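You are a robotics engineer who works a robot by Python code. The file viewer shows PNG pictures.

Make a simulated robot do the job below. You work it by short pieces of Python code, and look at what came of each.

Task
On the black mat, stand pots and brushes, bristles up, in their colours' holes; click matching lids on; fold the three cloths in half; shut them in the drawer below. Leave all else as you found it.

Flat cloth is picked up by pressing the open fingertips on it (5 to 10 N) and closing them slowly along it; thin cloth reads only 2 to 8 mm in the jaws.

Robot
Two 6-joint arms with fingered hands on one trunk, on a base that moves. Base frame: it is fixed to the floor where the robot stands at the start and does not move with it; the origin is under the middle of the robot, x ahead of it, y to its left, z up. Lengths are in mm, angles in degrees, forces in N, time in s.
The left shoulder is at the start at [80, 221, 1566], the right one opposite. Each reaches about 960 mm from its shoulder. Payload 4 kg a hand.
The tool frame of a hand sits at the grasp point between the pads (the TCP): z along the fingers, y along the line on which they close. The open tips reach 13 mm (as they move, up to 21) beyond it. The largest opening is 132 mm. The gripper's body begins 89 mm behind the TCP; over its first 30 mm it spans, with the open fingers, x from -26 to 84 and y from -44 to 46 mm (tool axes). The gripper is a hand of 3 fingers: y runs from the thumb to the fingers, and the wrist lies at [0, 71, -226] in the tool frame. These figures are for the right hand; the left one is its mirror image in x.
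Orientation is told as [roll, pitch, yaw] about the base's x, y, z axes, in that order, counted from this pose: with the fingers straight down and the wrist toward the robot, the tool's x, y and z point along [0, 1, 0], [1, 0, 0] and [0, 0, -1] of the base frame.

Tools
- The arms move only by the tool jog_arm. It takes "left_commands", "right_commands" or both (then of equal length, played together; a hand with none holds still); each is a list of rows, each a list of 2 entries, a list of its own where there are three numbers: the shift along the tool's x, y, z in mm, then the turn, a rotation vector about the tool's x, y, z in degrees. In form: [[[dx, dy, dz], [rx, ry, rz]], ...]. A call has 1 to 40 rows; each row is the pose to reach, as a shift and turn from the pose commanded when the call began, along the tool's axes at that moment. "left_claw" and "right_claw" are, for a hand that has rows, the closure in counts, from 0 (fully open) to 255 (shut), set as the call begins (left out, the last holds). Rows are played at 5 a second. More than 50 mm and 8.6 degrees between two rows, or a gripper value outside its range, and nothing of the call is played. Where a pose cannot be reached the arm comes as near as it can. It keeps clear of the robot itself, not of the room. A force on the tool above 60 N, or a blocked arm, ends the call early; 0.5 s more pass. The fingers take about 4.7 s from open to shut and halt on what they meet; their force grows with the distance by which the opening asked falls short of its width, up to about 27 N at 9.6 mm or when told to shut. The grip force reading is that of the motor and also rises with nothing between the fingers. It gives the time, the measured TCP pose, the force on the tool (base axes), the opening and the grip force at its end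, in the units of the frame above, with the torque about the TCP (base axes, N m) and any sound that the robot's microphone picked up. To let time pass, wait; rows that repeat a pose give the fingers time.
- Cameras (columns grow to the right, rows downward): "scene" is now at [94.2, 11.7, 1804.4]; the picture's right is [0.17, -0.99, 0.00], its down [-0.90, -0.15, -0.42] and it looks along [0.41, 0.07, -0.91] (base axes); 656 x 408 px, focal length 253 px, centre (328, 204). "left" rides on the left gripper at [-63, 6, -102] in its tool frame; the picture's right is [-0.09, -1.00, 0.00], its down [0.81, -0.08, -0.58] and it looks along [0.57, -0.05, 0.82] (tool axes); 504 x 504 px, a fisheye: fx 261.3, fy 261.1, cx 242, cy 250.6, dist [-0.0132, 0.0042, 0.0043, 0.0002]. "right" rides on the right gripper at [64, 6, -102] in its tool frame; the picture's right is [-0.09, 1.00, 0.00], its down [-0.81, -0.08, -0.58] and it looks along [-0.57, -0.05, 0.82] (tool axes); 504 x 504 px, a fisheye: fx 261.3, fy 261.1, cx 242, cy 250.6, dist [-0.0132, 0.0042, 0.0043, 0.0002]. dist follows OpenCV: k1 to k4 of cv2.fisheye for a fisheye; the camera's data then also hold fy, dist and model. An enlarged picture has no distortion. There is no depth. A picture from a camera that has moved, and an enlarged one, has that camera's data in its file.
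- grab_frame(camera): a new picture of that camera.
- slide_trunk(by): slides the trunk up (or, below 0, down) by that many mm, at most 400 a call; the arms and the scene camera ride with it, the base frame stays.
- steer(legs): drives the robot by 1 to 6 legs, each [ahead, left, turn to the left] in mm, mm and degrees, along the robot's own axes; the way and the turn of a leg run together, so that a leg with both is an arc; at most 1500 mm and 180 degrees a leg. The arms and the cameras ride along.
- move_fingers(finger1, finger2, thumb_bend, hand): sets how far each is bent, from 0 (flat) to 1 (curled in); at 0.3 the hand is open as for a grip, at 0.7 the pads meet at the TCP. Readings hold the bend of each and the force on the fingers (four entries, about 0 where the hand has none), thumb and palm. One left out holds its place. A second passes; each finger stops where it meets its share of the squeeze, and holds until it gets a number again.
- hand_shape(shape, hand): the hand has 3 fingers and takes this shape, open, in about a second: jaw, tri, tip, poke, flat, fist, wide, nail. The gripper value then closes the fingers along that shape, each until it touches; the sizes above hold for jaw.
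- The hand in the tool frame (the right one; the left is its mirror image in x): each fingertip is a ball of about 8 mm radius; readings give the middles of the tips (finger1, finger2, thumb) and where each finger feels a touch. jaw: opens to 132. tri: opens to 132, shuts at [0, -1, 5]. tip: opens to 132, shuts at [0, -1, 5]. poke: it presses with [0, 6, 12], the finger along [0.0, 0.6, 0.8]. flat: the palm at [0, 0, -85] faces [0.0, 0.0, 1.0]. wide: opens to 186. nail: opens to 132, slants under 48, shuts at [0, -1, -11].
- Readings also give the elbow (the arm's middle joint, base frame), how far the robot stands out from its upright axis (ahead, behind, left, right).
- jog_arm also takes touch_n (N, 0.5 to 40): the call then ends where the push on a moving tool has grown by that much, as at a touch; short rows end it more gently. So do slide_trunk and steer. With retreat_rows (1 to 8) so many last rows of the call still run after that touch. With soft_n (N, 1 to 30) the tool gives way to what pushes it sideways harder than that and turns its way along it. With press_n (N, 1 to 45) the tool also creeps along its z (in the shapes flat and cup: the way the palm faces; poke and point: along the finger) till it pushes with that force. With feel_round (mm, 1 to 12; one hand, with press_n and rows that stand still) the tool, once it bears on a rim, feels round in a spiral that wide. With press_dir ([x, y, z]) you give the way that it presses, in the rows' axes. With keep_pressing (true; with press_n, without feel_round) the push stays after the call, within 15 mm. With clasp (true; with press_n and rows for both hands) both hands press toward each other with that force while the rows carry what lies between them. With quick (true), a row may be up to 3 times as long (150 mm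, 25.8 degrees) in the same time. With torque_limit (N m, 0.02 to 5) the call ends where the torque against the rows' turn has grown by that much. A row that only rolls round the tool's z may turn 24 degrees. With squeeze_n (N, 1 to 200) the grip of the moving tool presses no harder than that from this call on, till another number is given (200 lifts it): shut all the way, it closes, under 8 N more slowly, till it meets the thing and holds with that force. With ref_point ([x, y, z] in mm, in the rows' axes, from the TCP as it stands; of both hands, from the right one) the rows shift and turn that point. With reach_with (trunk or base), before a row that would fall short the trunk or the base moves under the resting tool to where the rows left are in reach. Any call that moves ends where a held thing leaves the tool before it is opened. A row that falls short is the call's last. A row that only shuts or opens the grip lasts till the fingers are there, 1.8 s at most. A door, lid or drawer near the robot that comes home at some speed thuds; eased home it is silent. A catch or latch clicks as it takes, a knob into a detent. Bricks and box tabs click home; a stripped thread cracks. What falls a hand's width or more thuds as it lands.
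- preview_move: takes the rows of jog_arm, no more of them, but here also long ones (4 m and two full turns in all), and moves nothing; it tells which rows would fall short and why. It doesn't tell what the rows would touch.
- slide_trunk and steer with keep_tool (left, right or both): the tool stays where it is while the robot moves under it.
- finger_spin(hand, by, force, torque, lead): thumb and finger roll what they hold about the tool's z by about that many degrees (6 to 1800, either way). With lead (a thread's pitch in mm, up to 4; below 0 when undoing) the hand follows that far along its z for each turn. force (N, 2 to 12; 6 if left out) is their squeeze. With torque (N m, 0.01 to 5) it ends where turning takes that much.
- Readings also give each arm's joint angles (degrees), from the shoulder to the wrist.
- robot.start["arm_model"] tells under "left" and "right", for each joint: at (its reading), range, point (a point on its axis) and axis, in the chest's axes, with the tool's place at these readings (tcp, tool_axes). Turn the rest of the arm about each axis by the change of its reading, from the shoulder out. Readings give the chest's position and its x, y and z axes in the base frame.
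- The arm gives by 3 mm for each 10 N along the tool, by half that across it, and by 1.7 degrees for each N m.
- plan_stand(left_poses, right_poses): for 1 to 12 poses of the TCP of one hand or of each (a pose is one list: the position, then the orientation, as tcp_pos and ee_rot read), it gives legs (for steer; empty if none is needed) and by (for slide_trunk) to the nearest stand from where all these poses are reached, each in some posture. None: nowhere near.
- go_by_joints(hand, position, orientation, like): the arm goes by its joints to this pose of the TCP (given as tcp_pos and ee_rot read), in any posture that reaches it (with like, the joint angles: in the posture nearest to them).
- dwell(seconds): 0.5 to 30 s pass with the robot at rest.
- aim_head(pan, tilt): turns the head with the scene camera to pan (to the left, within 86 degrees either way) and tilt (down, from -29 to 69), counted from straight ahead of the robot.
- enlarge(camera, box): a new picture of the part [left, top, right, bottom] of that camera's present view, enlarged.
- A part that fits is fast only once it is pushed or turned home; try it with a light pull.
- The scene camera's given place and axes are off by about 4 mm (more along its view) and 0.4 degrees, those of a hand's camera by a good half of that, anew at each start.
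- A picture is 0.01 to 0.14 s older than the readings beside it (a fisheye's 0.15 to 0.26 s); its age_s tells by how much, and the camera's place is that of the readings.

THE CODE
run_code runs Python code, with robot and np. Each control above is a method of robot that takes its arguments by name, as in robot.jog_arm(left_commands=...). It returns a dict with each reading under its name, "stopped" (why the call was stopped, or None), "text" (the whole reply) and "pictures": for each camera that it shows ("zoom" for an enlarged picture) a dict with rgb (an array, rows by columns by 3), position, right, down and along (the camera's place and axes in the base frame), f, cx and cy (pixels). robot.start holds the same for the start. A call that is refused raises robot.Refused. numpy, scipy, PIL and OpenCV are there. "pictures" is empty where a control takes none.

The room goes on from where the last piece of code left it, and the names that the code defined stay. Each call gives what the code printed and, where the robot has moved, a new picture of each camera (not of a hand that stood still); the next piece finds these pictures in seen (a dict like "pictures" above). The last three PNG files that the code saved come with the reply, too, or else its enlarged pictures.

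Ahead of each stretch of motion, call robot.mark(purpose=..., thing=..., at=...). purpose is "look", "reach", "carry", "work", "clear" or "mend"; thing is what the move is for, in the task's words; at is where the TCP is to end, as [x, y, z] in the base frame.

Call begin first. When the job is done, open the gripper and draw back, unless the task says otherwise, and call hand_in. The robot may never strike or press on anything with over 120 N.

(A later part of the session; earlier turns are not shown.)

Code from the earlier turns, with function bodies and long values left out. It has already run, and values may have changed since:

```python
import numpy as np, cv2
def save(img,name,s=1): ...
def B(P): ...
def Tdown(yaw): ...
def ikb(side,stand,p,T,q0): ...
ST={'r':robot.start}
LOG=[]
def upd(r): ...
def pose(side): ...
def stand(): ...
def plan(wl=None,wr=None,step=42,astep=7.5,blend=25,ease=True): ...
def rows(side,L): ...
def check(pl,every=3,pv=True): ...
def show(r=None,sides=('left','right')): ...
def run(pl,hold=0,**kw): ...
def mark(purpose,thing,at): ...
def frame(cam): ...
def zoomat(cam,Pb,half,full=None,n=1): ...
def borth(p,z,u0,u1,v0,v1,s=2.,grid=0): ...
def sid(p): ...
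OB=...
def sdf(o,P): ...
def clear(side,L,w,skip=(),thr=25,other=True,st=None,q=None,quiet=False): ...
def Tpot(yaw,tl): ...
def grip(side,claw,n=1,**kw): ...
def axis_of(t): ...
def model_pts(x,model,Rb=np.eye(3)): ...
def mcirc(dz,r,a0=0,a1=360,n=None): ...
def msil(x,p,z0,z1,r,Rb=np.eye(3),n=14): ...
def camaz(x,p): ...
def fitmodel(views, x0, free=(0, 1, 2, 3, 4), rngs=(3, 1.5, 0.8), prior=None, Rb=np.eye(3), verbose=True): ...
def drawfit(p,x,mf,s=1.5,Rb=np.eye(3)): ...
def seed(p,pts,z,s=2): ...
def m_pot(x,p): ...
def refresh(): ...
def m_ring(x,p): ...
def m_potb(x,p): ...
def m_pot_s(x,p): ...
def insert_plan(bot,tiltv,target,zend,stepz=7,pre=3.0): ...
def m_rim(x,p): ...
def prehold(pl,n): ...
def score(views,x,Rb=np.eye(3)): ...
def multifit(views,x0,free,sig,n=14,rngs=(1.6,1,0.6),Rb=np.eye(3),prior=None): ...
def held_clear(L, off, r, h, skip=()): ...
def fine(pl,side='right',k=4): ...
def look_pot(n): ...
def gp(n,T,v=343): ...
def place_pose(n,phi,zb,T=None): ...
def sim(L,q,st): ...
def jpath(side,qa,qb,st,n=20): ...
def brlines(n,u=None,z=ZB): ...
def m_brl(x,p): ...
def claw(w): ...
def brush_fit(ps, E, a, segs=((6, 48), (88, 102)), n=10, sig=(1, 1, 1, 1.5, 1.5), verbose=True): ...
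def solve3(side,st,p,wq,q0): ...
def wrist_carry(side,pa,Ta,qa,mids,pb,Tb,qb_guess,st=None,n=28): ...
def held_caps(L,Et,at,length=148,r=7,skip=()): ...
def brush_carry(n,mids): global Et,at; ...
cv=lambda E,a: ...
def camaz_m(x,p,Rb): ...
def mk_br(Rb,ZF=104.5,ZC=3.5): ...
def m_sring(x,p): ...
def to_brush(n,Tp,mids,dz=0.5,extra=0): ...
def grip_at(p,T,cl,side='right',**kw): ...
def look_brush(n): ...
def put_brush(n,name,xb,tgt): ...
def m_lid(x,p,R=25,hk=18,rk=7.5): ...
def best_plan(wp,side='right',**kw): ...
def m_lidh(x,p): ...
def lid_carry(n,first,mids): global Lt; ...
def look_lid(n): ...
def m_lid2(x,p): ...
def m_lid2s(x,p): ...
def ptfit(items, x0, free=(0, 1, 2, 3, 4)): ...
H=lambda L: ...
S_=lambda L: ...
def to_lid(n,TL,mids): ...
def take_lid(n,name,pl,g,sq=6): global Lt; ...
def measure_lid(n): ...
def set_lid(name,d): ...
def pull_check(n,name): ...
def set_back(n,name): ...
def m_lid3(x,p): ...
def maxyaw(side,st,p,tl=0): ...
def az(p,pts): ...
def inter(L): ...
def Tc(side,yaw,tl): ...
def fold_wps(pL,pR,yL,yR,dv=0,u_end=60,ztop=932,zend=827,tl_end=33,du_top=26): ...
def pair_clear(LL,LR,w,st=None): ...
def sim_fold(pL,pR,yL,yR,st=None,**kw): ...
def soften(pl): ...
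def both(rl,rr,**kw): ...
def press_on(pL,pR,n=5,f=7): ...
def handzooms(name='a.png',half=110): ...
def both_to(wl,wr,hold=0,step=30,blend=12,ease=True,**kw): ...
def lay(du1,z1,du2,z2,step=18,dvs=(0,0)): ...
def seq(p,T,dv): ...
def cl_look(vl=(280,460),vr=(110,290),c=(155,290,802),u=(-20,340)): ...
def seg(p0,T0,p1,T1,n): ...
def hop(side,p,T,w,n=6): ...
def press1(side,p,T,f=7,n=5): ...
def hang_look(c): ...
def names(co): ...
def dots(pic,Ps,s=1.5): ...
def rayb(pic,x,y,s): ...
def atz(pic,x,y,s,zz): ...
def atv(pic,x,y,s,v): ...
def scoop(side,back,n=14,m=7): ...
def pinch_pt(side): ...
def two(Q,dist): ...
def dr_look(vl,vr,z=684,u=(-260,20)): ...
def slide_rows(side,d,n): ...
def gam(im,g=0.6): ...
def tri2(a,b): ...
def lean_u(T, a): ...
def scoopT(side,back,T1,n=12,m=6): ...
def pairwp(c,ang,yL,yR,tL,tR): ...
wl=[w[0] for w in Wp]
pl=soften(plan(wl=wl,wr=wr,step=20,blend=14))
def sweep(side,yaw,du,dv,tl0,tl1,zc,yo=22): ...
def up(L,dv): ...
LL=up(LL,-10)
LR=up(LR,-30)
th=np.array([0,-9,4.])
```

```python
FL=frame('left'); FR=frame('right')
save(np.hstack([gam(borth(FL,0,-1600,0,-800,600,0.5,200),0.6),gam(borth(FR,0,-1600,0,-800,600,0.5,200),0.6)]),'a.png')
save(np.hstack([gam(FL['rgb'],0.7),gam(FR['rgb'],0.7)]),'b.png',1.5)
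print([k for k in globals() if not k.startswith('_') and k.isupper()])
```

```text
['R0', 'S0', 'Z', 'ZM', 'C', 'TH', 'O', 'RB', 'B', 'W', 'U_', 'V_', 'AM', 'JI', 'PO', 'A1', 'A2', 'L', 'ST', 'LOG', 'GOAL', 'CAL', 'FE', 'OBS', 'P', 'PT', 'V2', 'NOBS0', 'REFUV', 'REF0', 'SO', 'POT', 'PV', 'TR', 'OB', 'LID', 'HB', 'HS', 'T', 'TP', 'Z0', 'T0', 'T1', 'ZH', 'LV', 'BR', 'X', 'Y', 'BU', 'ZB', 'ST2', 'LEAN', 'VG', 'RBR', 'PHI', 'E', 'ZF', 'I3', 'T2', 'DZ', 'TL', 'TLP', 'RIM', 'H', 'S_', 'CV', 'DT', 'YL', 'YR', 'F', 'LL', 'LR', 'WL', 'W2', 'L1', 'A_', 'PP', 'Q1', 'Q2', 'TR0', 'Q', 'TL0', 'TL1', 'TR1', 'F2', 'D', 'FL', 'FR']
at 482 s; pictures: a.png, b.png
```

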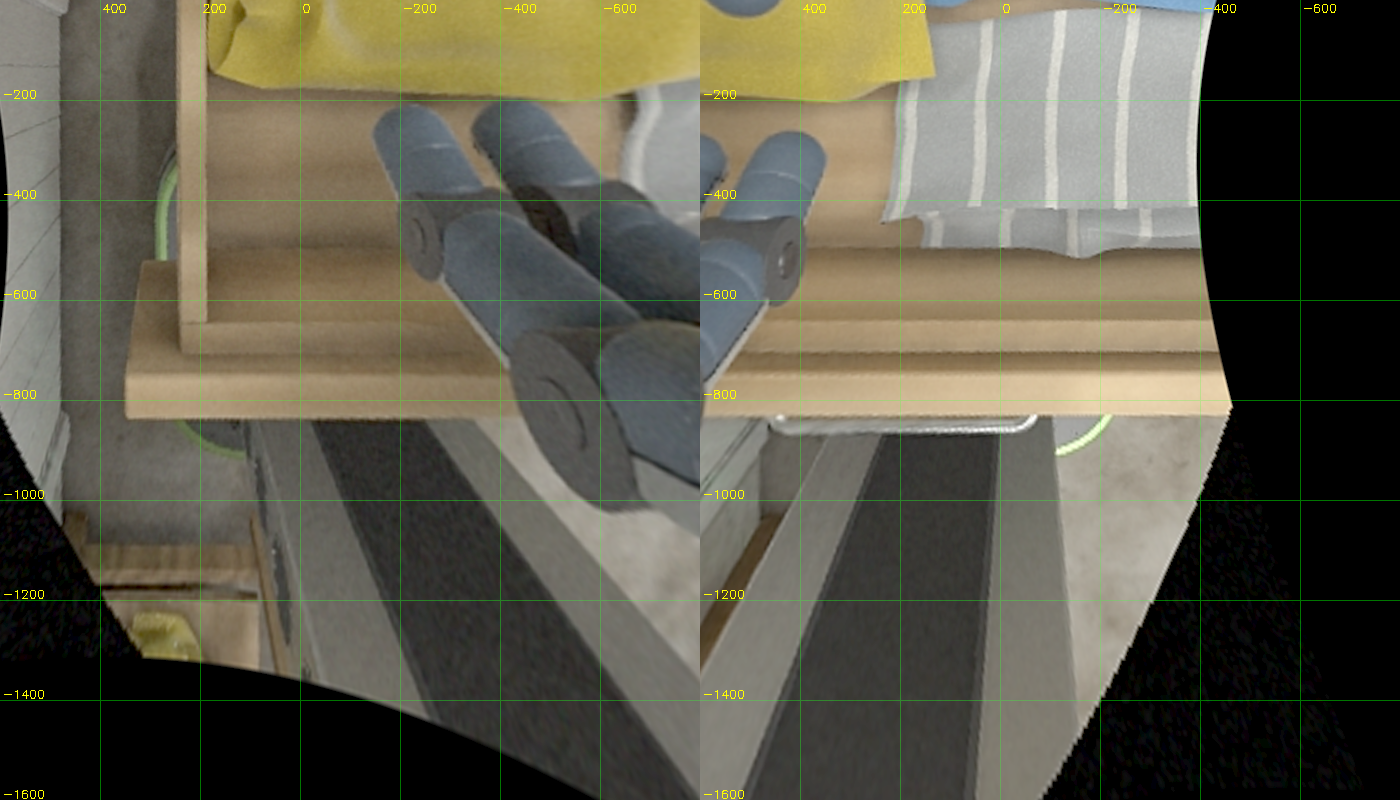

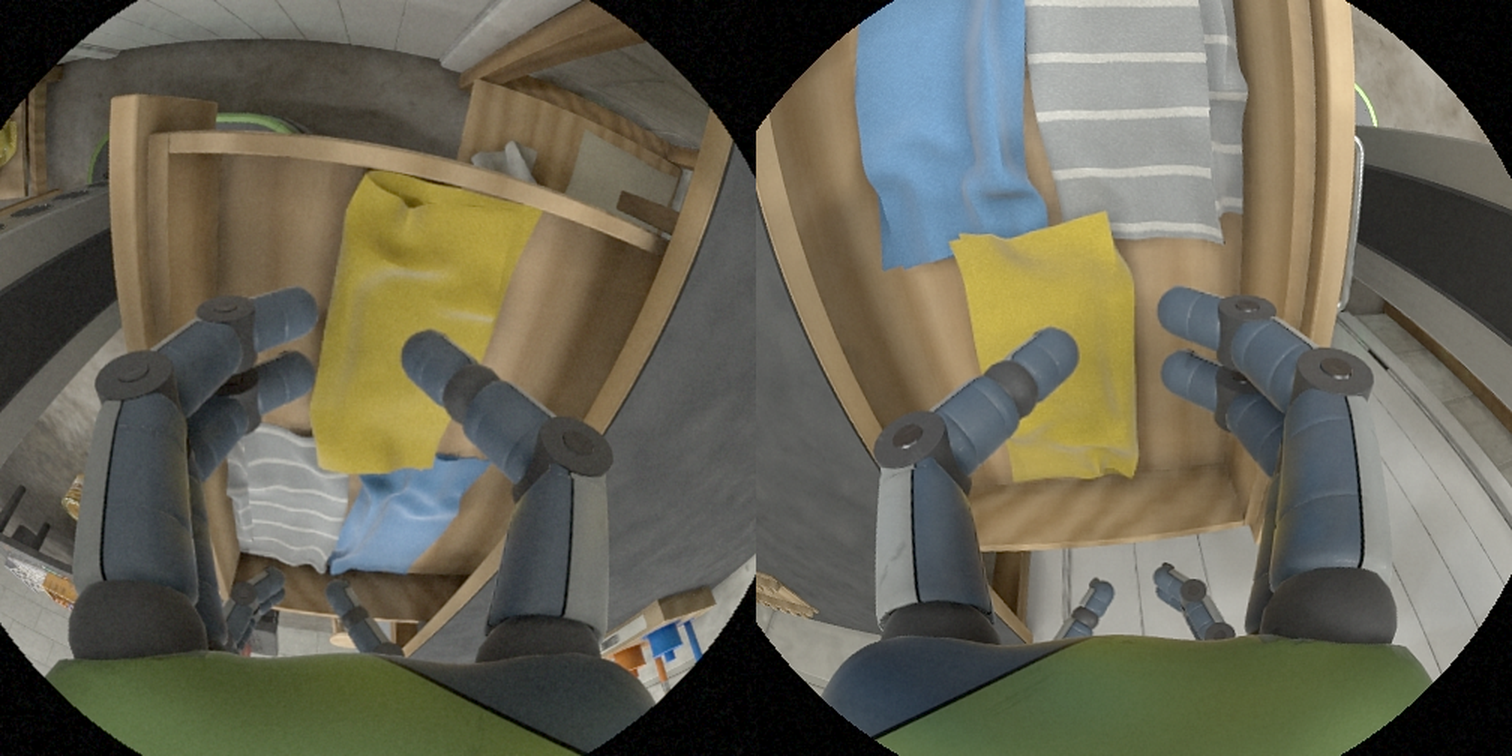

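```python
print(type(LOG),len(LOG))
last=None
for e in LOG:
    try:
        r_=e if isinstance(e,dict) else e[-1]
        s=r_['robot x, y, heading']; p=B(np.array([s[0],s[1],0.]))
        cur=(round(p[0]/15),round(p[1]/15))
        if cur!=last: print(r_['time_s'],p[:2].round(0),round(s[2]-12.4,1),'L',B(np.array(r_['left_tcp_pos'])).round(0),r_['left_ee_rot'],'R',B(np.array(r_['right_tcp_pos'])).round(0),r_['right_ee_rot'],r_.get('stopped'))
        last=cur
    except Exception as ex:
        print('x',type(e),ex); break
```

```text
<class 'list'> 175
5.4 [-568.  -82.] -12.3 L [ -97.   74. 1196.] [13.1, 15.2, -138.3] R [ -41. -164. 1241.] [-14.5, 4.0, 134.7] None
8.3 [-307.   59.] 0.4 L [ 121.  319. 1197.] [13.1, 15.3, -125.5] R [ 227.  100. 1241.] [-14.6, 4.0, 147.4] None
58.5 [-284.   75.] 0.3 L [144. 328. 916.] [13.1, 15.2, -125.5] R [336. 337. 881.] [-17.0, 5.0, -167.7] stopped in leg 1: the robot was blocked (the scanner: something stands in the base's way); the commanded pose is now the measured one
162.9 [-470.   91.] 0.2 L [ -41.  345. 1031.] [13.0, 15.2, -125.6] R [ 193. -168. 1072.] [0.2, 0.3, 142.5] None
225.2 [-469. -152.] 0.1 L [ 140. -190.  859.] [0.0, -1.0, -163.3] R [ 136. -375.  858.] [0.5, -1.2, 178.3] None
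333.6 [-445.  -38.] 0.4 L [211.  93. 850.] [0.1, -0.2, -164.7] R [202. -94. 850.] [-0.1, -0.2, -170.8] None
396.1 [-442.   96.] 0.2 L [-130.  183.  834.] [-0.4, -8.4, -163.6] R [-101.  -30.  840.] [0.3, 0.4, -171.5] None
437.1 [-470.   46.] 0.2 L [ 63. 212. 820.] [0.7, 7.8, -163.6] R [ 63.  27. 820.] [-0.4, 6.1, -167.6] None
at 482 s; pictures: none, as the robot has not moved
```

```python
for e in LOG:
    r_=e if isinstance(e,dict) else e[-1]
    if 160<r_['time_s']<300:
        R_=B(np.array(r_['right_tcp_pos'])); L_=B(np.array(r_['left_tcp_pos']))
        if R_[0]<0 or (L_[0]<0 and L_[2]<900): print(r_['time_s'],'L',L_.round(0),r_['left_ee_rot'],r_['left_force'],'R',R_.round(0),r_['right_ee_rot'],r_['right_force'],r_['right_gripper_width'],r_['right_joint angles'],r_.get('stopped'))
```

```text
213.3 L [-38. 312. 889.] [-0.2, -1.0, -147.6] [0.1, -0.2, 0.4] R [-24. 148. 887.] [0.0, -0.1, -169.6] [0.3, 0.0, 0.4] 7.3 [-43.3, 4.9, 0.0, 105.4, -27.7, -81.0, -137.4] None
246.2 L [ -39. -202.  890.] [-0.1, -1.0, -163.3] [0.4, 0.7, 0.5] R [ -34. -384.  890.] [0.1, -1.2, 178.4] [0.4, -0.4, 0.3] 0.0 [0.0, -12.4, 0.0, 124.2, -9.4, -74.0, -166.1] None
267.5 L [-55. -15. 757.] [-0.2, -42.0, 12.8] [-1.1, 1.5, -1.1] R [ 160. -384.  849.] [0.3, -0.5, 178.4] [0.3, -0.7, -0.3] 54.8 [0.0, 15.5, 0.0, 85.3, -10.5, -62.5, -164.1] None
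270.4 L [-23. -15. 717.] [0.1, -44.8, 12.2] [-1.4, 1.7, -1.8] R [ 160. -384.  849.] [0.3, -0.5, 178.4] [0.2, -0.5, -0.3] 54.8 [0.0, 15.4, 0.0, 85.3, -10.5, -62.5, -164.1] None
272.5 L [-22. -15. 714.] [0.2, -45.0, 12.1] [3.1, 2.8, -6.2] R [ 161. -384.  849.] [0.3, -0.5, 178.4] [0.6, -0.2, -0.3] 54.8 [0.0, 15.3, 0.0, 85.6, -10.5, -62.6, -164.1] None
273.9 L [-47. -15. 714.] [0.2, -45.1, 12.1] [2.9, 3.4, -5.6] R [ 161. -384.  848.] [0.3, -0.5, 178.4] [0.9, -0.1, -0.4] 54.8 [0.0, 15.4, 0.0, 85.5, -10.5, -62.6, -164.1] None
276.9 L [-222.  -14.  714.] [0.1, -42.0, 12.3] [3.4, 3.3, -7.2] R [ 161. -383.  848.] [0.4, -0.5, 178.4] [0.5, -0.3, -0.4] 54.8 [0.0, 15.4, 0.0, 85.3, -10.5, -62.5, -164.1] None
280.6 L [-297.  -14.  714.] [-0.1, -40.0, 12.7] [3.6, 1.8, -10.7] R [ 161. -383.  848.] [0.4, -0.5, 178.4] [0.6, -0.3, -0.3] 54.8 [0.0, 15.4, 0.0, 85.4, -10.5, -62.5, -164.1] None
284.8 L [-323.  -18.  769.] [-0.3, -34.1, 12.4] [-1.2, 1.3, -1.8] R [ 160. -383.  849.] [0.3, -0.5, 178.4] [0.2, -0.3, -0.5] 54.8 [0.0, 15.5, 0.0, 85.2, -10.5, -62.5, -164.1] None
at 482 s; pictures: none, as the robot has not moved
```

```python
def Tp(yaw,t): return lean_u(Tdown(yaw),-t)
tf=np.array([0,6,5.])
TPu=Tp(0,42); print(TPu.round(2))
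a=np.array([-338,-25,708.])-TPu@tf
wr=[(np.array([-190,-55,862.]),Tp(120,4)),(np.array([-265,-70,858.]),Tp(55,18)),(np.array([-335,-40,815.]),Tp(8,36)),(a+[-2,0,40],TPu),(a,TPu)]
pl=soften(plan(wr=wr,step=34,astep=8.2,blend=25))
print(len(pl['right'])); check(pl,3); clear('right',pl['right'],10,thr=40)
push=[(a+[d,0,0],TPu) for d in np.linspace(0,296,9)]
clear('right',push,0,thr=40,skip=('handle','dfront','dwF','dfloor'))
```

```text
[[ 0.   0.7  0.7]
 [ 1.   0.   0. ]
 [ 0.   0.7 -0.7]]
27
right 27 rows
  0 p=[-143.3    9.5  842. ] e= 0.0 dq=   4 q=[ -45.1  -16.5  119.6  -27.7  -79.  -130.6] el=[-440.9 -228.7 1030.3] wr=[-200.5   14.1 1071.4]
  3 p=[-163.8  -18.8  850.8] e= 0.0 dq=   7 q=[ -48.6  -19.4  122.8  -38.1  -92.2 -107.3] el=[-450.1 -245.8 1034.3] wr=[-225.3   11.2 1077.1]
  6 p=[-184.3  -47.1  859.6] e= 0.0 dq=   6 q=[ -50.5  -21.2  125.   -43.1 -107.5  -87.3] el=[-454.8 -256.3 1037.1] wr=[-239.     7.9 1082.9]
  8 p=[-200.8  -57.2  861.4] e= 4.2 dq=   9 q=[ -51.3  -23.2  126.6  -41.7 -115.   -71.8] el=[-461.8 -267.3 1040.9] wr=[-249.4    0.1 1083.6]
  9 p=[-210.   -59.   860.9] e=14.0 dq=   9 q=[ -50.8  -25.8  127.9  -38.6 -115.   -62.9] el=[-472.9 -279.4 1046.5] wr=[-257.6  -13.2 1081.6]
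 10 p=[-219.2  -60.8  860.4] e=22.3 dq=   9 q=[ -50.5  -28.4  129.2  -35.1 -115.   -53.5] el=[-483.4 -291.1 1052.6] wr=[-266.2  -25.6 1079.8]
 11 p=[-228.5  -62.7  859.9] e=29.2 dq=  10 q=[ -50.5  -30.9  130.3  -31.1 -115.   -43.7] el=[-492.8 -302.5 1059.1] wr=[-275.2  -36.7 1078.2]
 12 p=[-237.7  -64.5  859.5] e=34.5 dq=  10 q=[ -50.9  -33.2  131.2  -26.8 -115.   -33.3] el=[-500.4 -313.9 1065.8] wr=[-284.6  -46.1 1076.8]
 13 p=[-246.9  -66.4  859. ] e=38.1 dq=  11 q=[ -52.   -35.2  132.   -22.1 -115.   -22.1] el=[-505.1 -325.4 1072.2] wr=[-294.3  -53.4 1075.7]
 14 p=[-256.2  -68.2  858.5] e=39.8 dq=  12 q=[ -53.9  -37.   132.7  -17.1 -115.   -10.1] el=[-506.  -337.1 1078. ] wr=[-304.4  -58.3 1074.8]
 15 p=[-265.8  -68.9  856.8] e=38.1 dq=  14 q=[ -57.2  -38.1  133.   -11.7 -115.     3.4] el=[-500.2 -348.9 1082. ] wr=[-315.   -59.  1073.8]
 16 p=[-277.   -64.9  850.6] e=28.4 dq=  16 q=[ -63.1  -38.   132.4   -5.9 -115.    19. ] el=[-481.8 -358.3 1081.5] wr=[-327.2  -51.  1070.7]
 17 p=[-288.4  -60.   843.6] e=15.1 dq=  15 q=[ -69.   -36.9  131.5   -0.8 -115.    33.9] el=[-460.7 -360.8 1077.7] wr=[-338.5  -39.2 1068.1]
 18 p=[-299.8  -55.1  836.6] e= 0.1 dq=  14 q=[ -74.2  -35.1  130.4    3.1 -115.    47.5] el=[-441.1 -357.  1072. ] wr=[-348.8  -25.5 1066. ]
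 21 p=[-333.9  -39.7  811.1] e= 0.0 dq=  15 q=[-96.8 -36.3 125.8   4.5 -94.4  90.1] el=[-368.  -369.  1076.1] wr=[-409.8  -29.9 1034.8]
 23 p=[-346.4  -26.3  746.5] e= 2.7 dq=   7 q=[-107.   -32.2  111.6   -0.6  -80.3  106.8] el=[-341.9 -338.9 1063.1] wr=[-439.1  -24.2  963.3]
 24 p=[-346.5  -25.   721.2] e= 3.9 dq=   5 q=[-107.   -30.7  106.4   -1.   -76.2  107.5] el=[-344.5 -330.8 1059. ] wr=[-439.4  -23.1  937.5]
 25 p=[-346.   -25.   712.2] e= 3.7 dq=   2 q=[-107.   -30.3  104.5   -1.   -74.9  107.6] el=[-345.3 -328.  1057.7] wr=[-439.3  -23.2  928.4]
 26 p=[-345.8  -25.   707.7] e= 3.5 dq=   1 q=[-107.   -30.   103.6   -1.1  -74.2  107.6] el=[-345.8 -326.6 1057. ] wr=[-439.3  -23.3  923.9]
right hand would fall short: row 9, 10, 11, 12, 13, 14, 15, 16, 17, 18, 19, 20, 21, 22, 24, 25, 26, 27 (row 9: joint 5 at its end (1 is at the shoulder); short by 3.0 mm and 2.0 degrees; the last pose is in reach with the trunk moved by 150.0 mm; with reach_with the robot looks for a place from which the rows are in reach)
right fingertips at the last pose, as now bent (base frame): [[222.0, 119.0, 718.0], [227.0, 96.0, 718.0], [193.0, 100.0, 690.0]]
 right n=27 ikerr=39.8 qmin=[-107.  -38.  104.  -43. -115. -131.] qmax=[-45. -17. 133.   6. -74. 108.] dq=16 {'handle': (17.1, 'tip', 25)}
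 right n=9 ikerr=3.5 qmin=[-107.  -31.   91.   -2.  -77.   33.] qmax=[-32. -12. 104.  -1. -73. 108.] dq=14 {'mat': (35.3, 'fing', 8)}
at 482 s; pictures: scene
```

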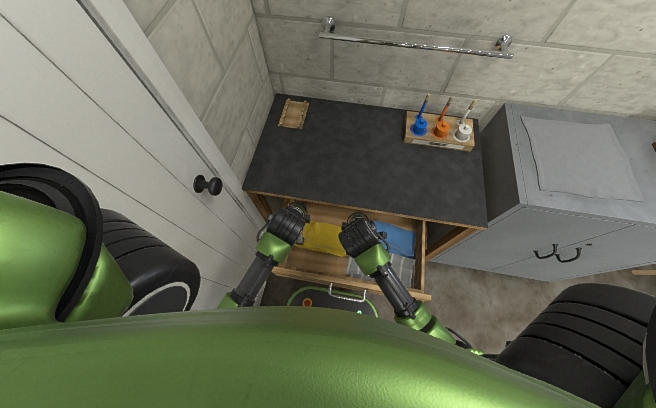

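```python
th=np.array([0,-9,4.])
for st in ((-610,-110,0.2,1400.6),(-630,-100,0.2,1400.6)):
    L=[(np.array([u_,35,z_])-Tc('left',180,t_)@th,Tc('left',180,t_)) for u_,z_,t_ in ((-335,800,20),(-337,707,30),(-318,707,30),(-250,707,32),(-150,707,36),(-42,707,38))]
    print(st,end=''); clear('left',L,0,thr=30,other=False,st=st,skip=('handle','dfront','dwF','dfloor'))
    clear('left',L[:3],0,thr=30,other=False,st=st)
    q=np.array([-20,-20,0,100,-30,-50,-120.])
    for p,T in L:
        q,e,el,wr_=ikb('left',st,p,T,q); print('     ',p.round(0),round(e,1),np.round(q,0),np.round(el,0),np.round(wr_,0))
print([ (j['range']) for j in robot.start['arm_model']['left']['joints']] if 'joints' in robot.start['arm_model']['left'] else robot.start['arm_model']['left'].keys())
```

```text
(-610, -110, 0.2, 1400.6) left n=6 ikerr=0.0 qmin=[ -81.  -44.   68. -133.  -72.  -93.] qmax=[-15.  -5. 121. -63. -20. -42.] dq=31 {}
 left n=3 ikerr=0.0 qmin=[-81. -44.  95. -83. -72. -93.] qmax=[-59. -36. 121. -63. -57. -62.] dq=31 {'handle': (-0.6, 'tip', 2)}
      [-345.   35.  801.] 0.0 [-59. -44.   0. 121. -63. -57. -93.] [-654.  313. 1107.] [-488.   35.  988.]
      [-347.   35.  706.] 0.0 [-81. -37.   0.  95. -77. -72. -62.] [-564.  302. 1078.] [-521.   35.  866.]
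      [-328.   35.  706.] 0.0 [-68. -36.   0.  95. -83. -61. -64.] [-606.  287. 1076.] [-502.   35.  866.]
      [-260.   35.  706.] 0.0 [-39. -31.   0.  92. -99. -37. -65.] [-658.  210. 1059.] [-439.   35.  859.]
      [-160.   35.  705.] 0.0 [ -23.  -19.    0.   82. -117.  -24.  -55.] [-616.  144. 1035.] [-349.   35.  846.]
      [-52.  35. 705.] 0.0 [ -15.   -5.    0.   68. -133.  -20.  -42.] [-527.  109. 1024.] [-246.   35.  839.]
(-630, -100, 0.2, 1400.6) left n=6 ikerr=0.0 qmin=[ -70.  -42.   65. -132.  -63.  -99.] qmax=[-16.  -1. 120. -61. -21. -43.] dq=34 {}
 left n=3 ikerr=0.0 qmin=[-70. -42.  94. -86. -63. -99.] qmax=[-53. -34. 120. -61. -52. -65.] dq=34 {'handle': (-0.6, 'tip', 2)}
      [-345.   35.  801.] 0.0 [-53. -42.   0. 120. -61. -52. -99.] [-686.  296. 1095.] [-488.   35.  988.]
      [-347.   35.  706.] 0.0 [-70. -35.   0.  95. -82. -63. -65.] [-618.  293. 1072.] [-521.   35.  866.]
      [-328.   35.  706.] 0.0 [-59. -34.   0.  94. -86. -54. -67.] [-645.  273. 1069.] [-502.   35.  866.]
      [-260.   35.  706.] 0.0 [-37. -28.   0.  90. -98. -35. -67.] [-667.  206. 1052.] [-439.   35.  859.]
      [-160.   35.  705.] 0.0 [ -23.  -16.    0.   80. -115.  -24.  -57.] [-617.  147. 1031.] [-349.   35.  846.]
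      [-52.  35. 705.] 0.0 [ -16.   -1.    0.   65. -132.  -21.  -43.] [-525.  112. 1025.] [-246.   35.  839.]
dict_keys(['at', 'range', 'point', 'axis', 'slides', 'tcp', 'tool_axes'])
at 482 s; pictures: none, as the robot has not moved
```

```python
print(robot.start['arm_model']['left']['range'])
st=stand()
mark('reach','drawer',pose('left')[0]+[-150,-148,0])
r=upd(robot.steer(legs=[[-620-st[0],-105-st[1],0]])); show(r)
Fs=frame('scene'); zs=zoomat('scene',(-200,10,720),90,Fs,1); save(zs['rgb'],'a.png',2)
save(borth(zs,719,-360,-200,-120,130,4.0,10),'b.png')
```

```text
[[-107.0, 107.0], [-66.0, 124.0], [0.0, 0.0], [2.0, 147.0], [-164.0, 164.0], [-115.0, 115.0], [-172.0, 172.0]]
t 483.4 stopped None stand [-625.7 -109.8    0.1 1400.6]
 left: p=[-287.    46.4  840.6] rpy=[  -0.4   -1.7 -176.2] F=[ 0.6  0.2 -0.1] M=[-0.03  0.12  0.  ] w=27.7 gf=0.1 ff=[0.1, 0.0, 0.0, 0.0, 0.0, 0.0] q=[ -20.6  -26.9  126.2  -16.3  -64.6 -153.5]
 right: p=[-293.1 -135.3  841.6] rpy=[ -0.2  -3.5 179.8] F=[ 0.2 -0.1  0.4] M=[0.02 0.06 0.  ] w=25.7 gf=0.1 ff=[0.0, 0.0, 0.0, 0.0, 0.0, 0.0] q=[ -44.6  -16.3  119.3  -25.5  -77.1 -134.9]
  | stops so far: 1
at 483 s; pictures: scene, right, left, a.png, b.png
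```

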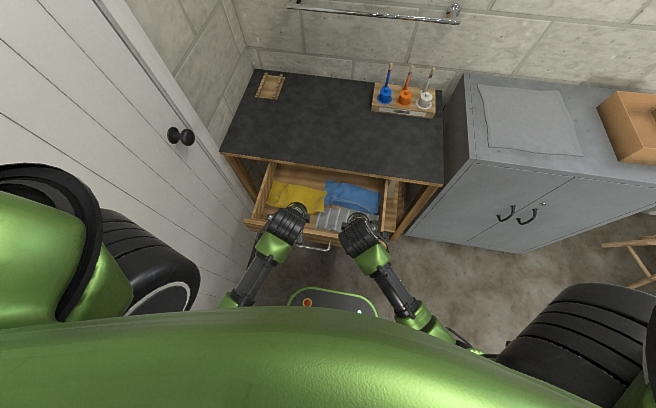

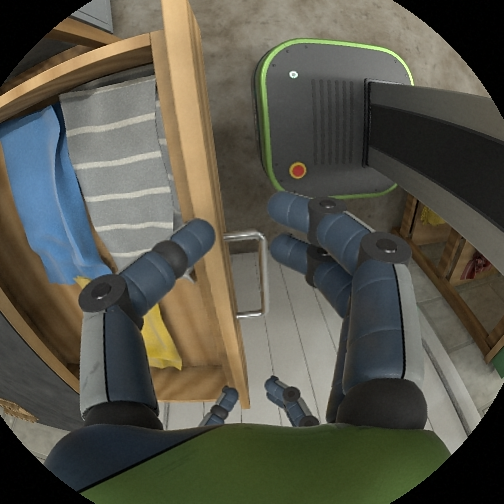

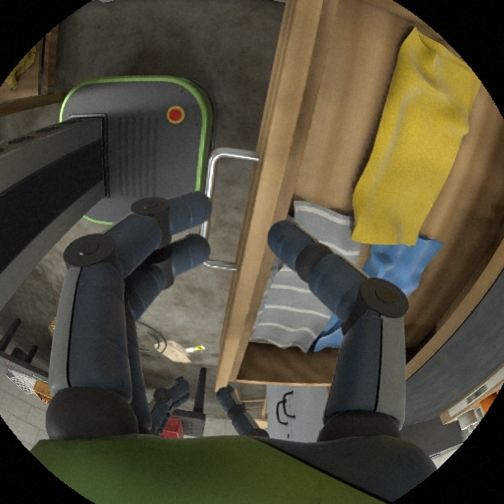

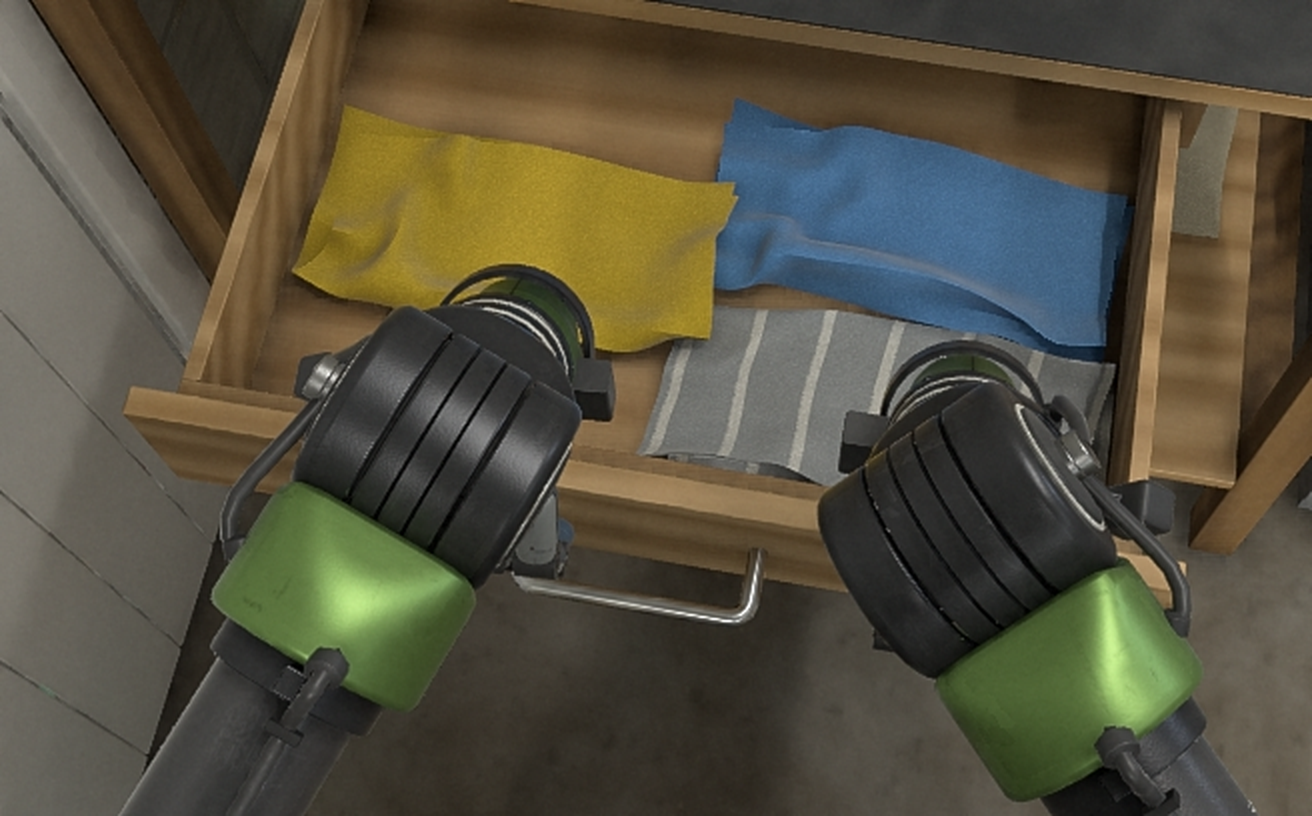

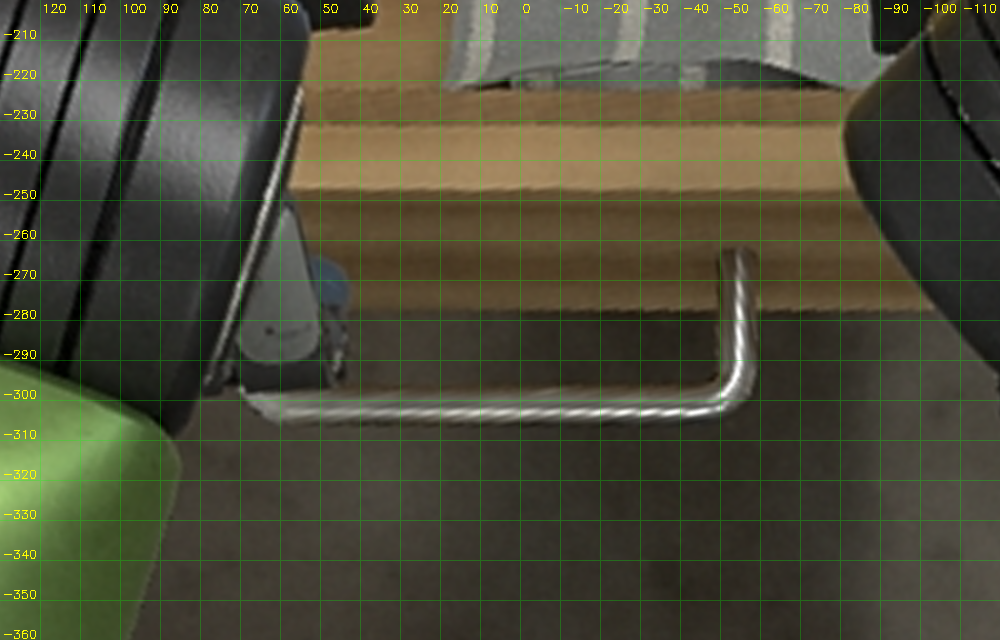

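```python
def tpose(u_,z_,t_,v_=38): 
    T=Tc('left',180,t_); return (np.array([u_,v_,z_])-T@th,T)
wl=[tpose(-330,805,14,42),tpose(-340,750,27),tpose(-334,707,31)]
pl=soften(plan(wl=wl,step=26,astep=6,blend=25))
check(pl,2); clear('left',pl['left'],14,thr=45); clear('left',pl['left'][:3],28,thr=45)
full=pl['left']+[tpose(u_,707,t_) for u_,t_ in zip(np.linspace(-320,-40,8),np.linspace(31,35,8))]
print(robot.preview_move(left_commands=rows('left',full))['text'][:600])
clear('left',full[-8:],0,thr=45,skip=('handle','dfront','dwF','dfloor'))
```

```text
left 9 rows
  0 p=[-297.6   45.5  833.8] e= 0.0 dq=   6 q=[ -21.8  -30.2  126.4  -19.   -59.1 -151. ] el=[-693.5  168.1 1057.7] wr=[-373.8   40.6 1057.5]
  2 p=[-334.1   42.3  807.2] e= 0.0 dq=  18 q=[ -36.1  -40.9  123.5  -42.4  -44.4 -122.8] el=[-724.2  237.7 1092.6] wr=[-453.5   41.4 1011.3]
  4 p=[-347.4   38.9  760.4] e= 0.0 dq=  18 q=[-58.7 -41.7 110.5 -72.9 -53.5 -81.8] el=[-664.   299.2 1095.9] wr=[-504.7   38.9  936.9]
  6 p=[-345.2   38.   715.9] e= 0.0 dq=   6 q=[-68.4 -37.5  97.3 -82.1 -61.8 -65.6] el=[-621.9  294.8 1080.6] wr=[-519.4   38.   875.7]
  8 p=[-343.8   38.   705.8] e= 0.0 dq=   1 q=[-69.2 -36.4  94.3 -83.6 -62.7 -62.9] el=[-616.9  289.7 1076.7] wr=[-520.6   38.   862.7]
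every row is in reach
left fingertips at the last pose, as now bent (base frame): [[179.0, 176.0, 689.0], [185.0, 153.0, 689.0], [217.0, 172.0, 712.0]]
 left n=9 ikerr=0.0 qmin=[ -70.  -43.   94.  -84.  -63. -151.] qmax=[-22. -30. 126. -19. -44. -63.] dq=23 {'handle': (10.7, 'tip', 8)}
 left n=3 ikerr=0.0 qmin=[ -36.  -41.  124.  -42.  -59. -151.] qmax=[ -22.  -30.  126.  -19.  -44. -123.] dq=18 {}
every row is in reach
left fingertips at the last pose, as now bent (base frame): [[468.0, 240.0, 686.0], [473.0, 216.0, 687.0], [504.0, 236.0, 712.0]]
 left n=8 ikerr=0.0 qmin=[ -60.  -36.   68. -125.  -55.  -65.] qmax=[-13.  -2.  94. -88. -15. -51.] dq=18 {'mat': (27.4, 'fing', 7)}
at 483 s; pictures: scene
```

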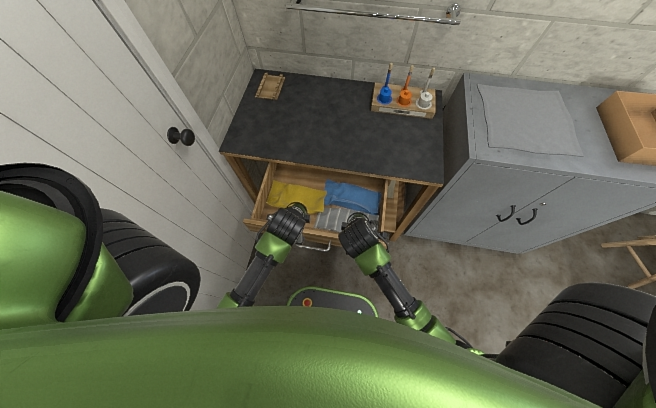

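```python
pl=soften(plan(wl=wl,step=22,astep=4,blend=25))
mark('reach','drawer',wl[-1][0])
r=run(pl,left_claw=255,squeeze_n=12)
p,T=pose('left'); print([ (p+T@np.array(f)).round(1) for f in r['left_fingertips']])
F=frame('left'); z=zoomat('left',p,130,F,1); save(z['rgb'],'a.png',1.5)
```

```text
t 486.3 stopped None stand [-619.7 -103.6    0.1 1400.6]
 left: p=[-341.1   40.1  704.3] rpy=[  0.1  30.8 179.9] F=[-0.4  1.8 -1.3] M=[-0.21 -0.18 -0.19] w=0.0 gf=3.0 ff=[0.0, 0.1, 0.0, 0.0, 0.1, 0.0] q=[-73.1 -36.   94.1 -81.8 -65.6 -62.8]
  | left joints allow a turn about the tool's z of: [30.0, -300.0]
  | stops so far: 1
[array([-341.1,   52.7,  699. ]), array([-340.7,   27.9,  698.4]), array([-335.5,   40.2,  704.8])]
at 486 s; pictures: scene, right, left, a.png
```

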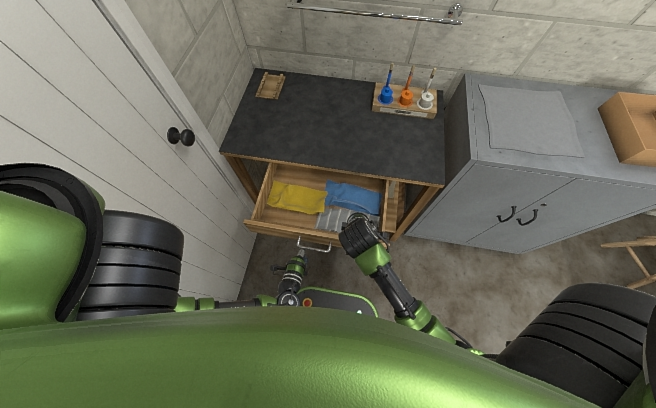

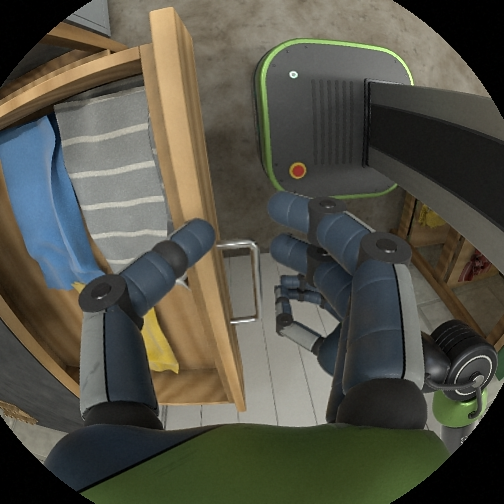

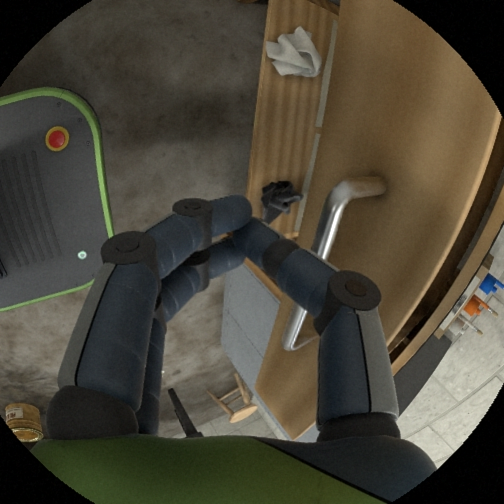

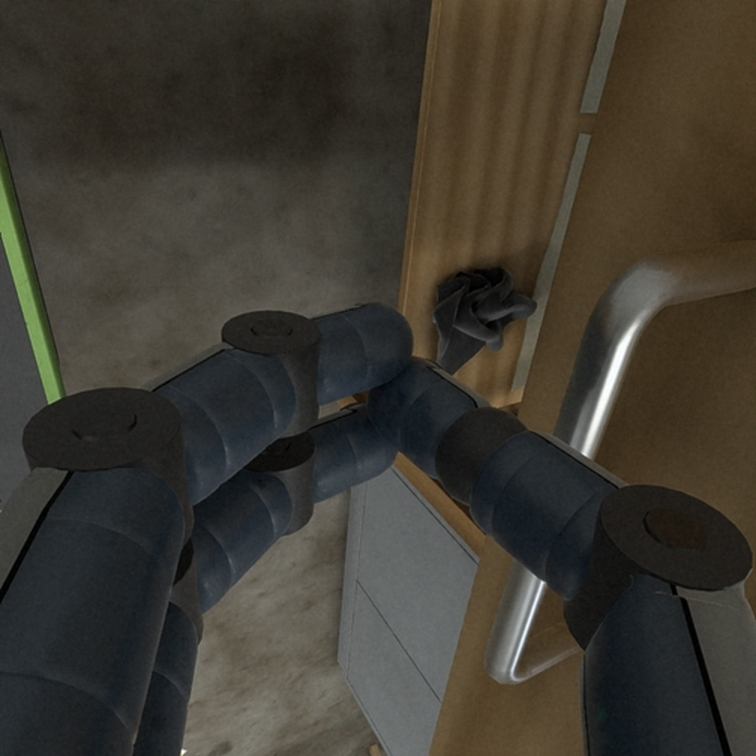

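```python
p0,T0=pose('left')
d=np.cumsum([6,6,6,7,10,14,18,21,22,22,22,22,22,20,17,13,10,7,4])
print(d[-1], p0[0]+d[-1])
L=[(p0+[x,-2*x/d[-1],min(2,x/6)],Tc('left',180,30.8+4*x/d[-1])) for x in d]
mark('work','drawer',L[-1][0]+[24,0,0])
r=upd(robot.jog_arm(left_commands=rows('left',L))); show(r)
p,T=pose('left')
F=frame('left'); z=zoomat('left',p,170,F,1); save(z['rgb'],'a.png',1.5)
Fs=frame('scene'); zs=zoomat('scene',(-20,10,760),90,Fs,1); save(zs['rgb'],'b.png',2)
```

```text
269 -72.14905939101544
t 490.5 stopped None stand [-619.6 -104.4    0.1 1400.7]
 left: p=[-74.   39.6 706. ] rpy=[  -0.1   34.7 -179.9] F=[-5.6  0.8  0. ] M=[-0.17 -0.37 -0.18] w=0.0 gf=2.9 ff=[0.0, 0.0, 0.1, 0.0, 4.9, 0.1] q=[ -15.9   -6.8   73.1 -116.9  -17.   -57.9]
 right: p=[-289.5 -132.4  840.3] rpy=[  0.1  -3.8 179.8] F=[ 0.1 -0.1  0.8] M=[0.03 0.03 0.01] w=25.7 gf=0.0 ff=[0.1, 0.0, 0.1, 0.1, 0.1, 0.0] q=[ -44.6  -16.3  119.3  -25.5  -77.1 -135. ]
  | left_touch: [-, -, [0.0, -22.7, -4.8]]
  | left joints allow a turn about the tool's z of: [0.0, -330.0]
  | stops so far: 1
at 493 s; pictures: scene, left, a.png, b.png
```

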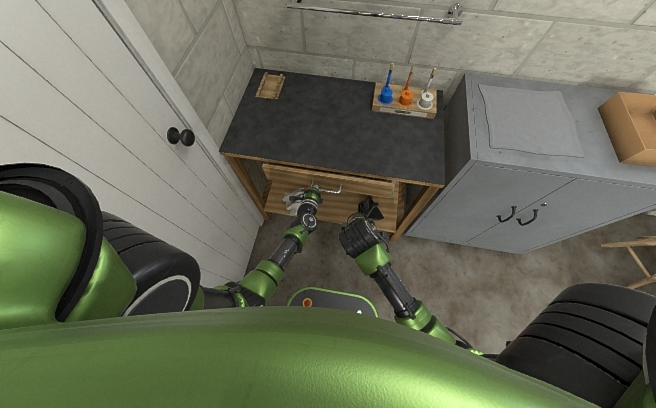

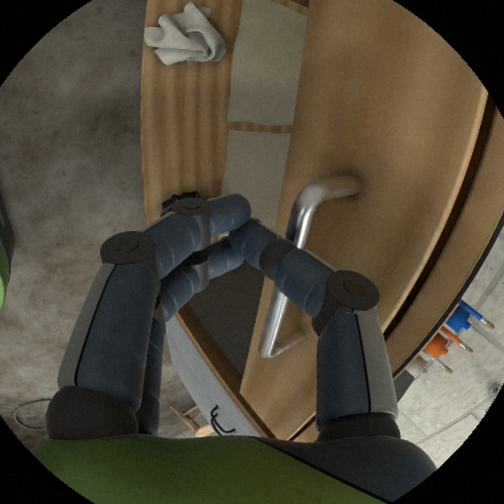

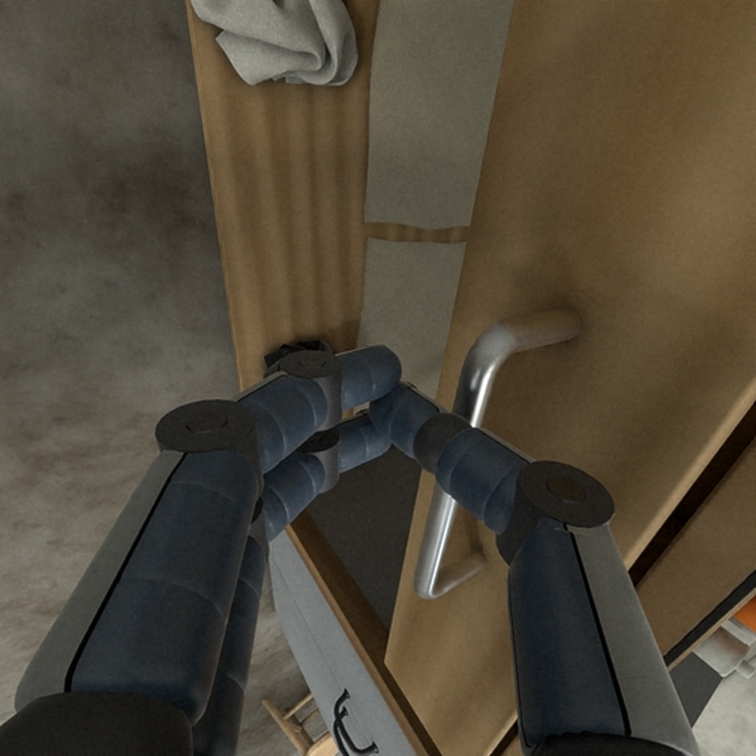

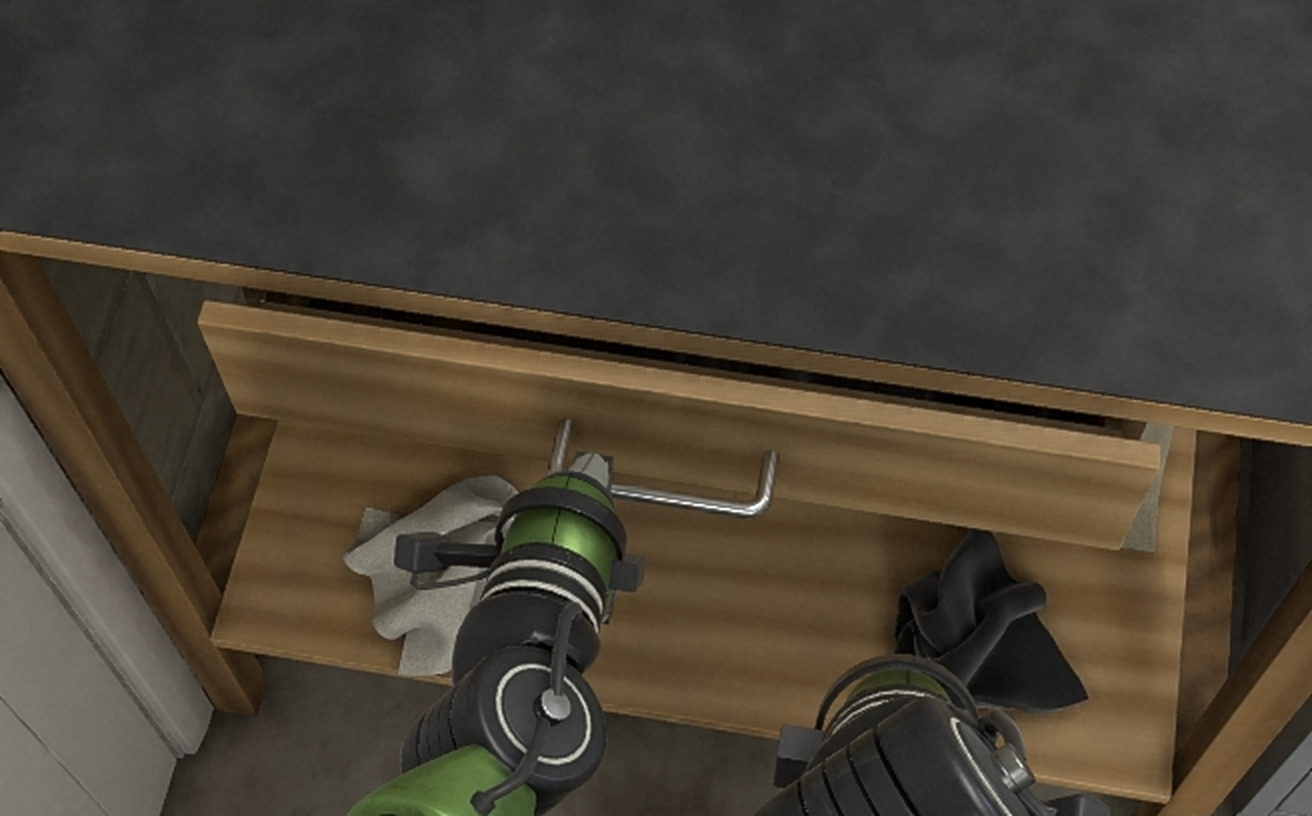

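```python
p0,T0=pose('left')
d=np.cumsum([4,4,4,4,3,3,2,2,2,2,2,2,2])
L=[(p0+[x,0,0],T0) for x in d]
mark('work','drawer',p0+[25,0,0])
r=upd(robot.jog_arm(left_commands=rows('left',L),touch_n=9)); show(r); print(r['text'][-500:])
p,T=pose('left')
F=frame('left'); z=zoomat('left',p,170,F,1); save(z['rgb'],'a.png',1.5)
Fs=frame('scene'); zs=zoomat('scene',(-20,10,760),90,Fs,1); save(zs['rgb'],'b.png',2)
save(borth(zs,719,-80,60,-120,130,4.0,10),'c.png')
```

```text
t 495.8 stopped stopped in row 13 (left hand): the force on the tool changed by as much as was asked; the commanded pose now lies on the row's line, as far along as the tool got stand [-619.5 -104.5    0.1 1400.6]
 left: p=[-46.7  39.6 706.4] rpy=[   0.    34.7 -179.9] F=[-5.2  0.1 -0.5] M=[-0.13 -0.34 -0.15] w=0.0 gf=3.0 ff=[0.0, 0.1, 0.1, 0.1, 4.8, 0.1] q=[ -14.5   -2.8   69.1 -119.5  -16.   -55.7]
 right: p=[-289.4 -132.5  840.3] rpy=[  0.1  -3.8 179.8] F=[0.1 0.2 0.4] M=[-0.02  0.02  0.01] w=25.7 gf=0.0 ff=[0.0, 0.0, 0.1, 0.0, 0.1, 0.1] q=[ -44.6  -16.3  119.3  -25.5  -77.1 -135. ]
  | left_touch: [-, -, [0.9, -21.6, -5.2]]
  | left joints allow a turn about the tool's z of: [0.0, -330.0]
  | heard: thud
  | stops so far: 1
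  | stopped in row 13 (left hand): the force on the tool changed by as much as was asked; the commanded pose now lies on the row's line, as far along as the tool got
 tool's z of: [0.0, -330.0]
trunk travel left (down, up): [-653.0, 187.0]
robot x, y, heading: [-46.9, -31.4, 12.5]
stands out: [600.0, 290.0, 310.0, 350.0]
chest position: [-43.7, -33.2, 1400.6]
chest axes: [[0.9754, 0.2203, -0.0006], [-0.2203, 0.9754, 0.0001], [0.0006, 0.0, 1.0]]
head pan, tilt: [9.7, 65.3]
heard: thud
stops so far: 1
stopped in row 13 (left hand): the force on the tool changed by as much as was asked; the commanded pose now lies on the row's line, as far along as the tool got
at 496 s; pictures: scene, left, a.png, b.png, c.png
```

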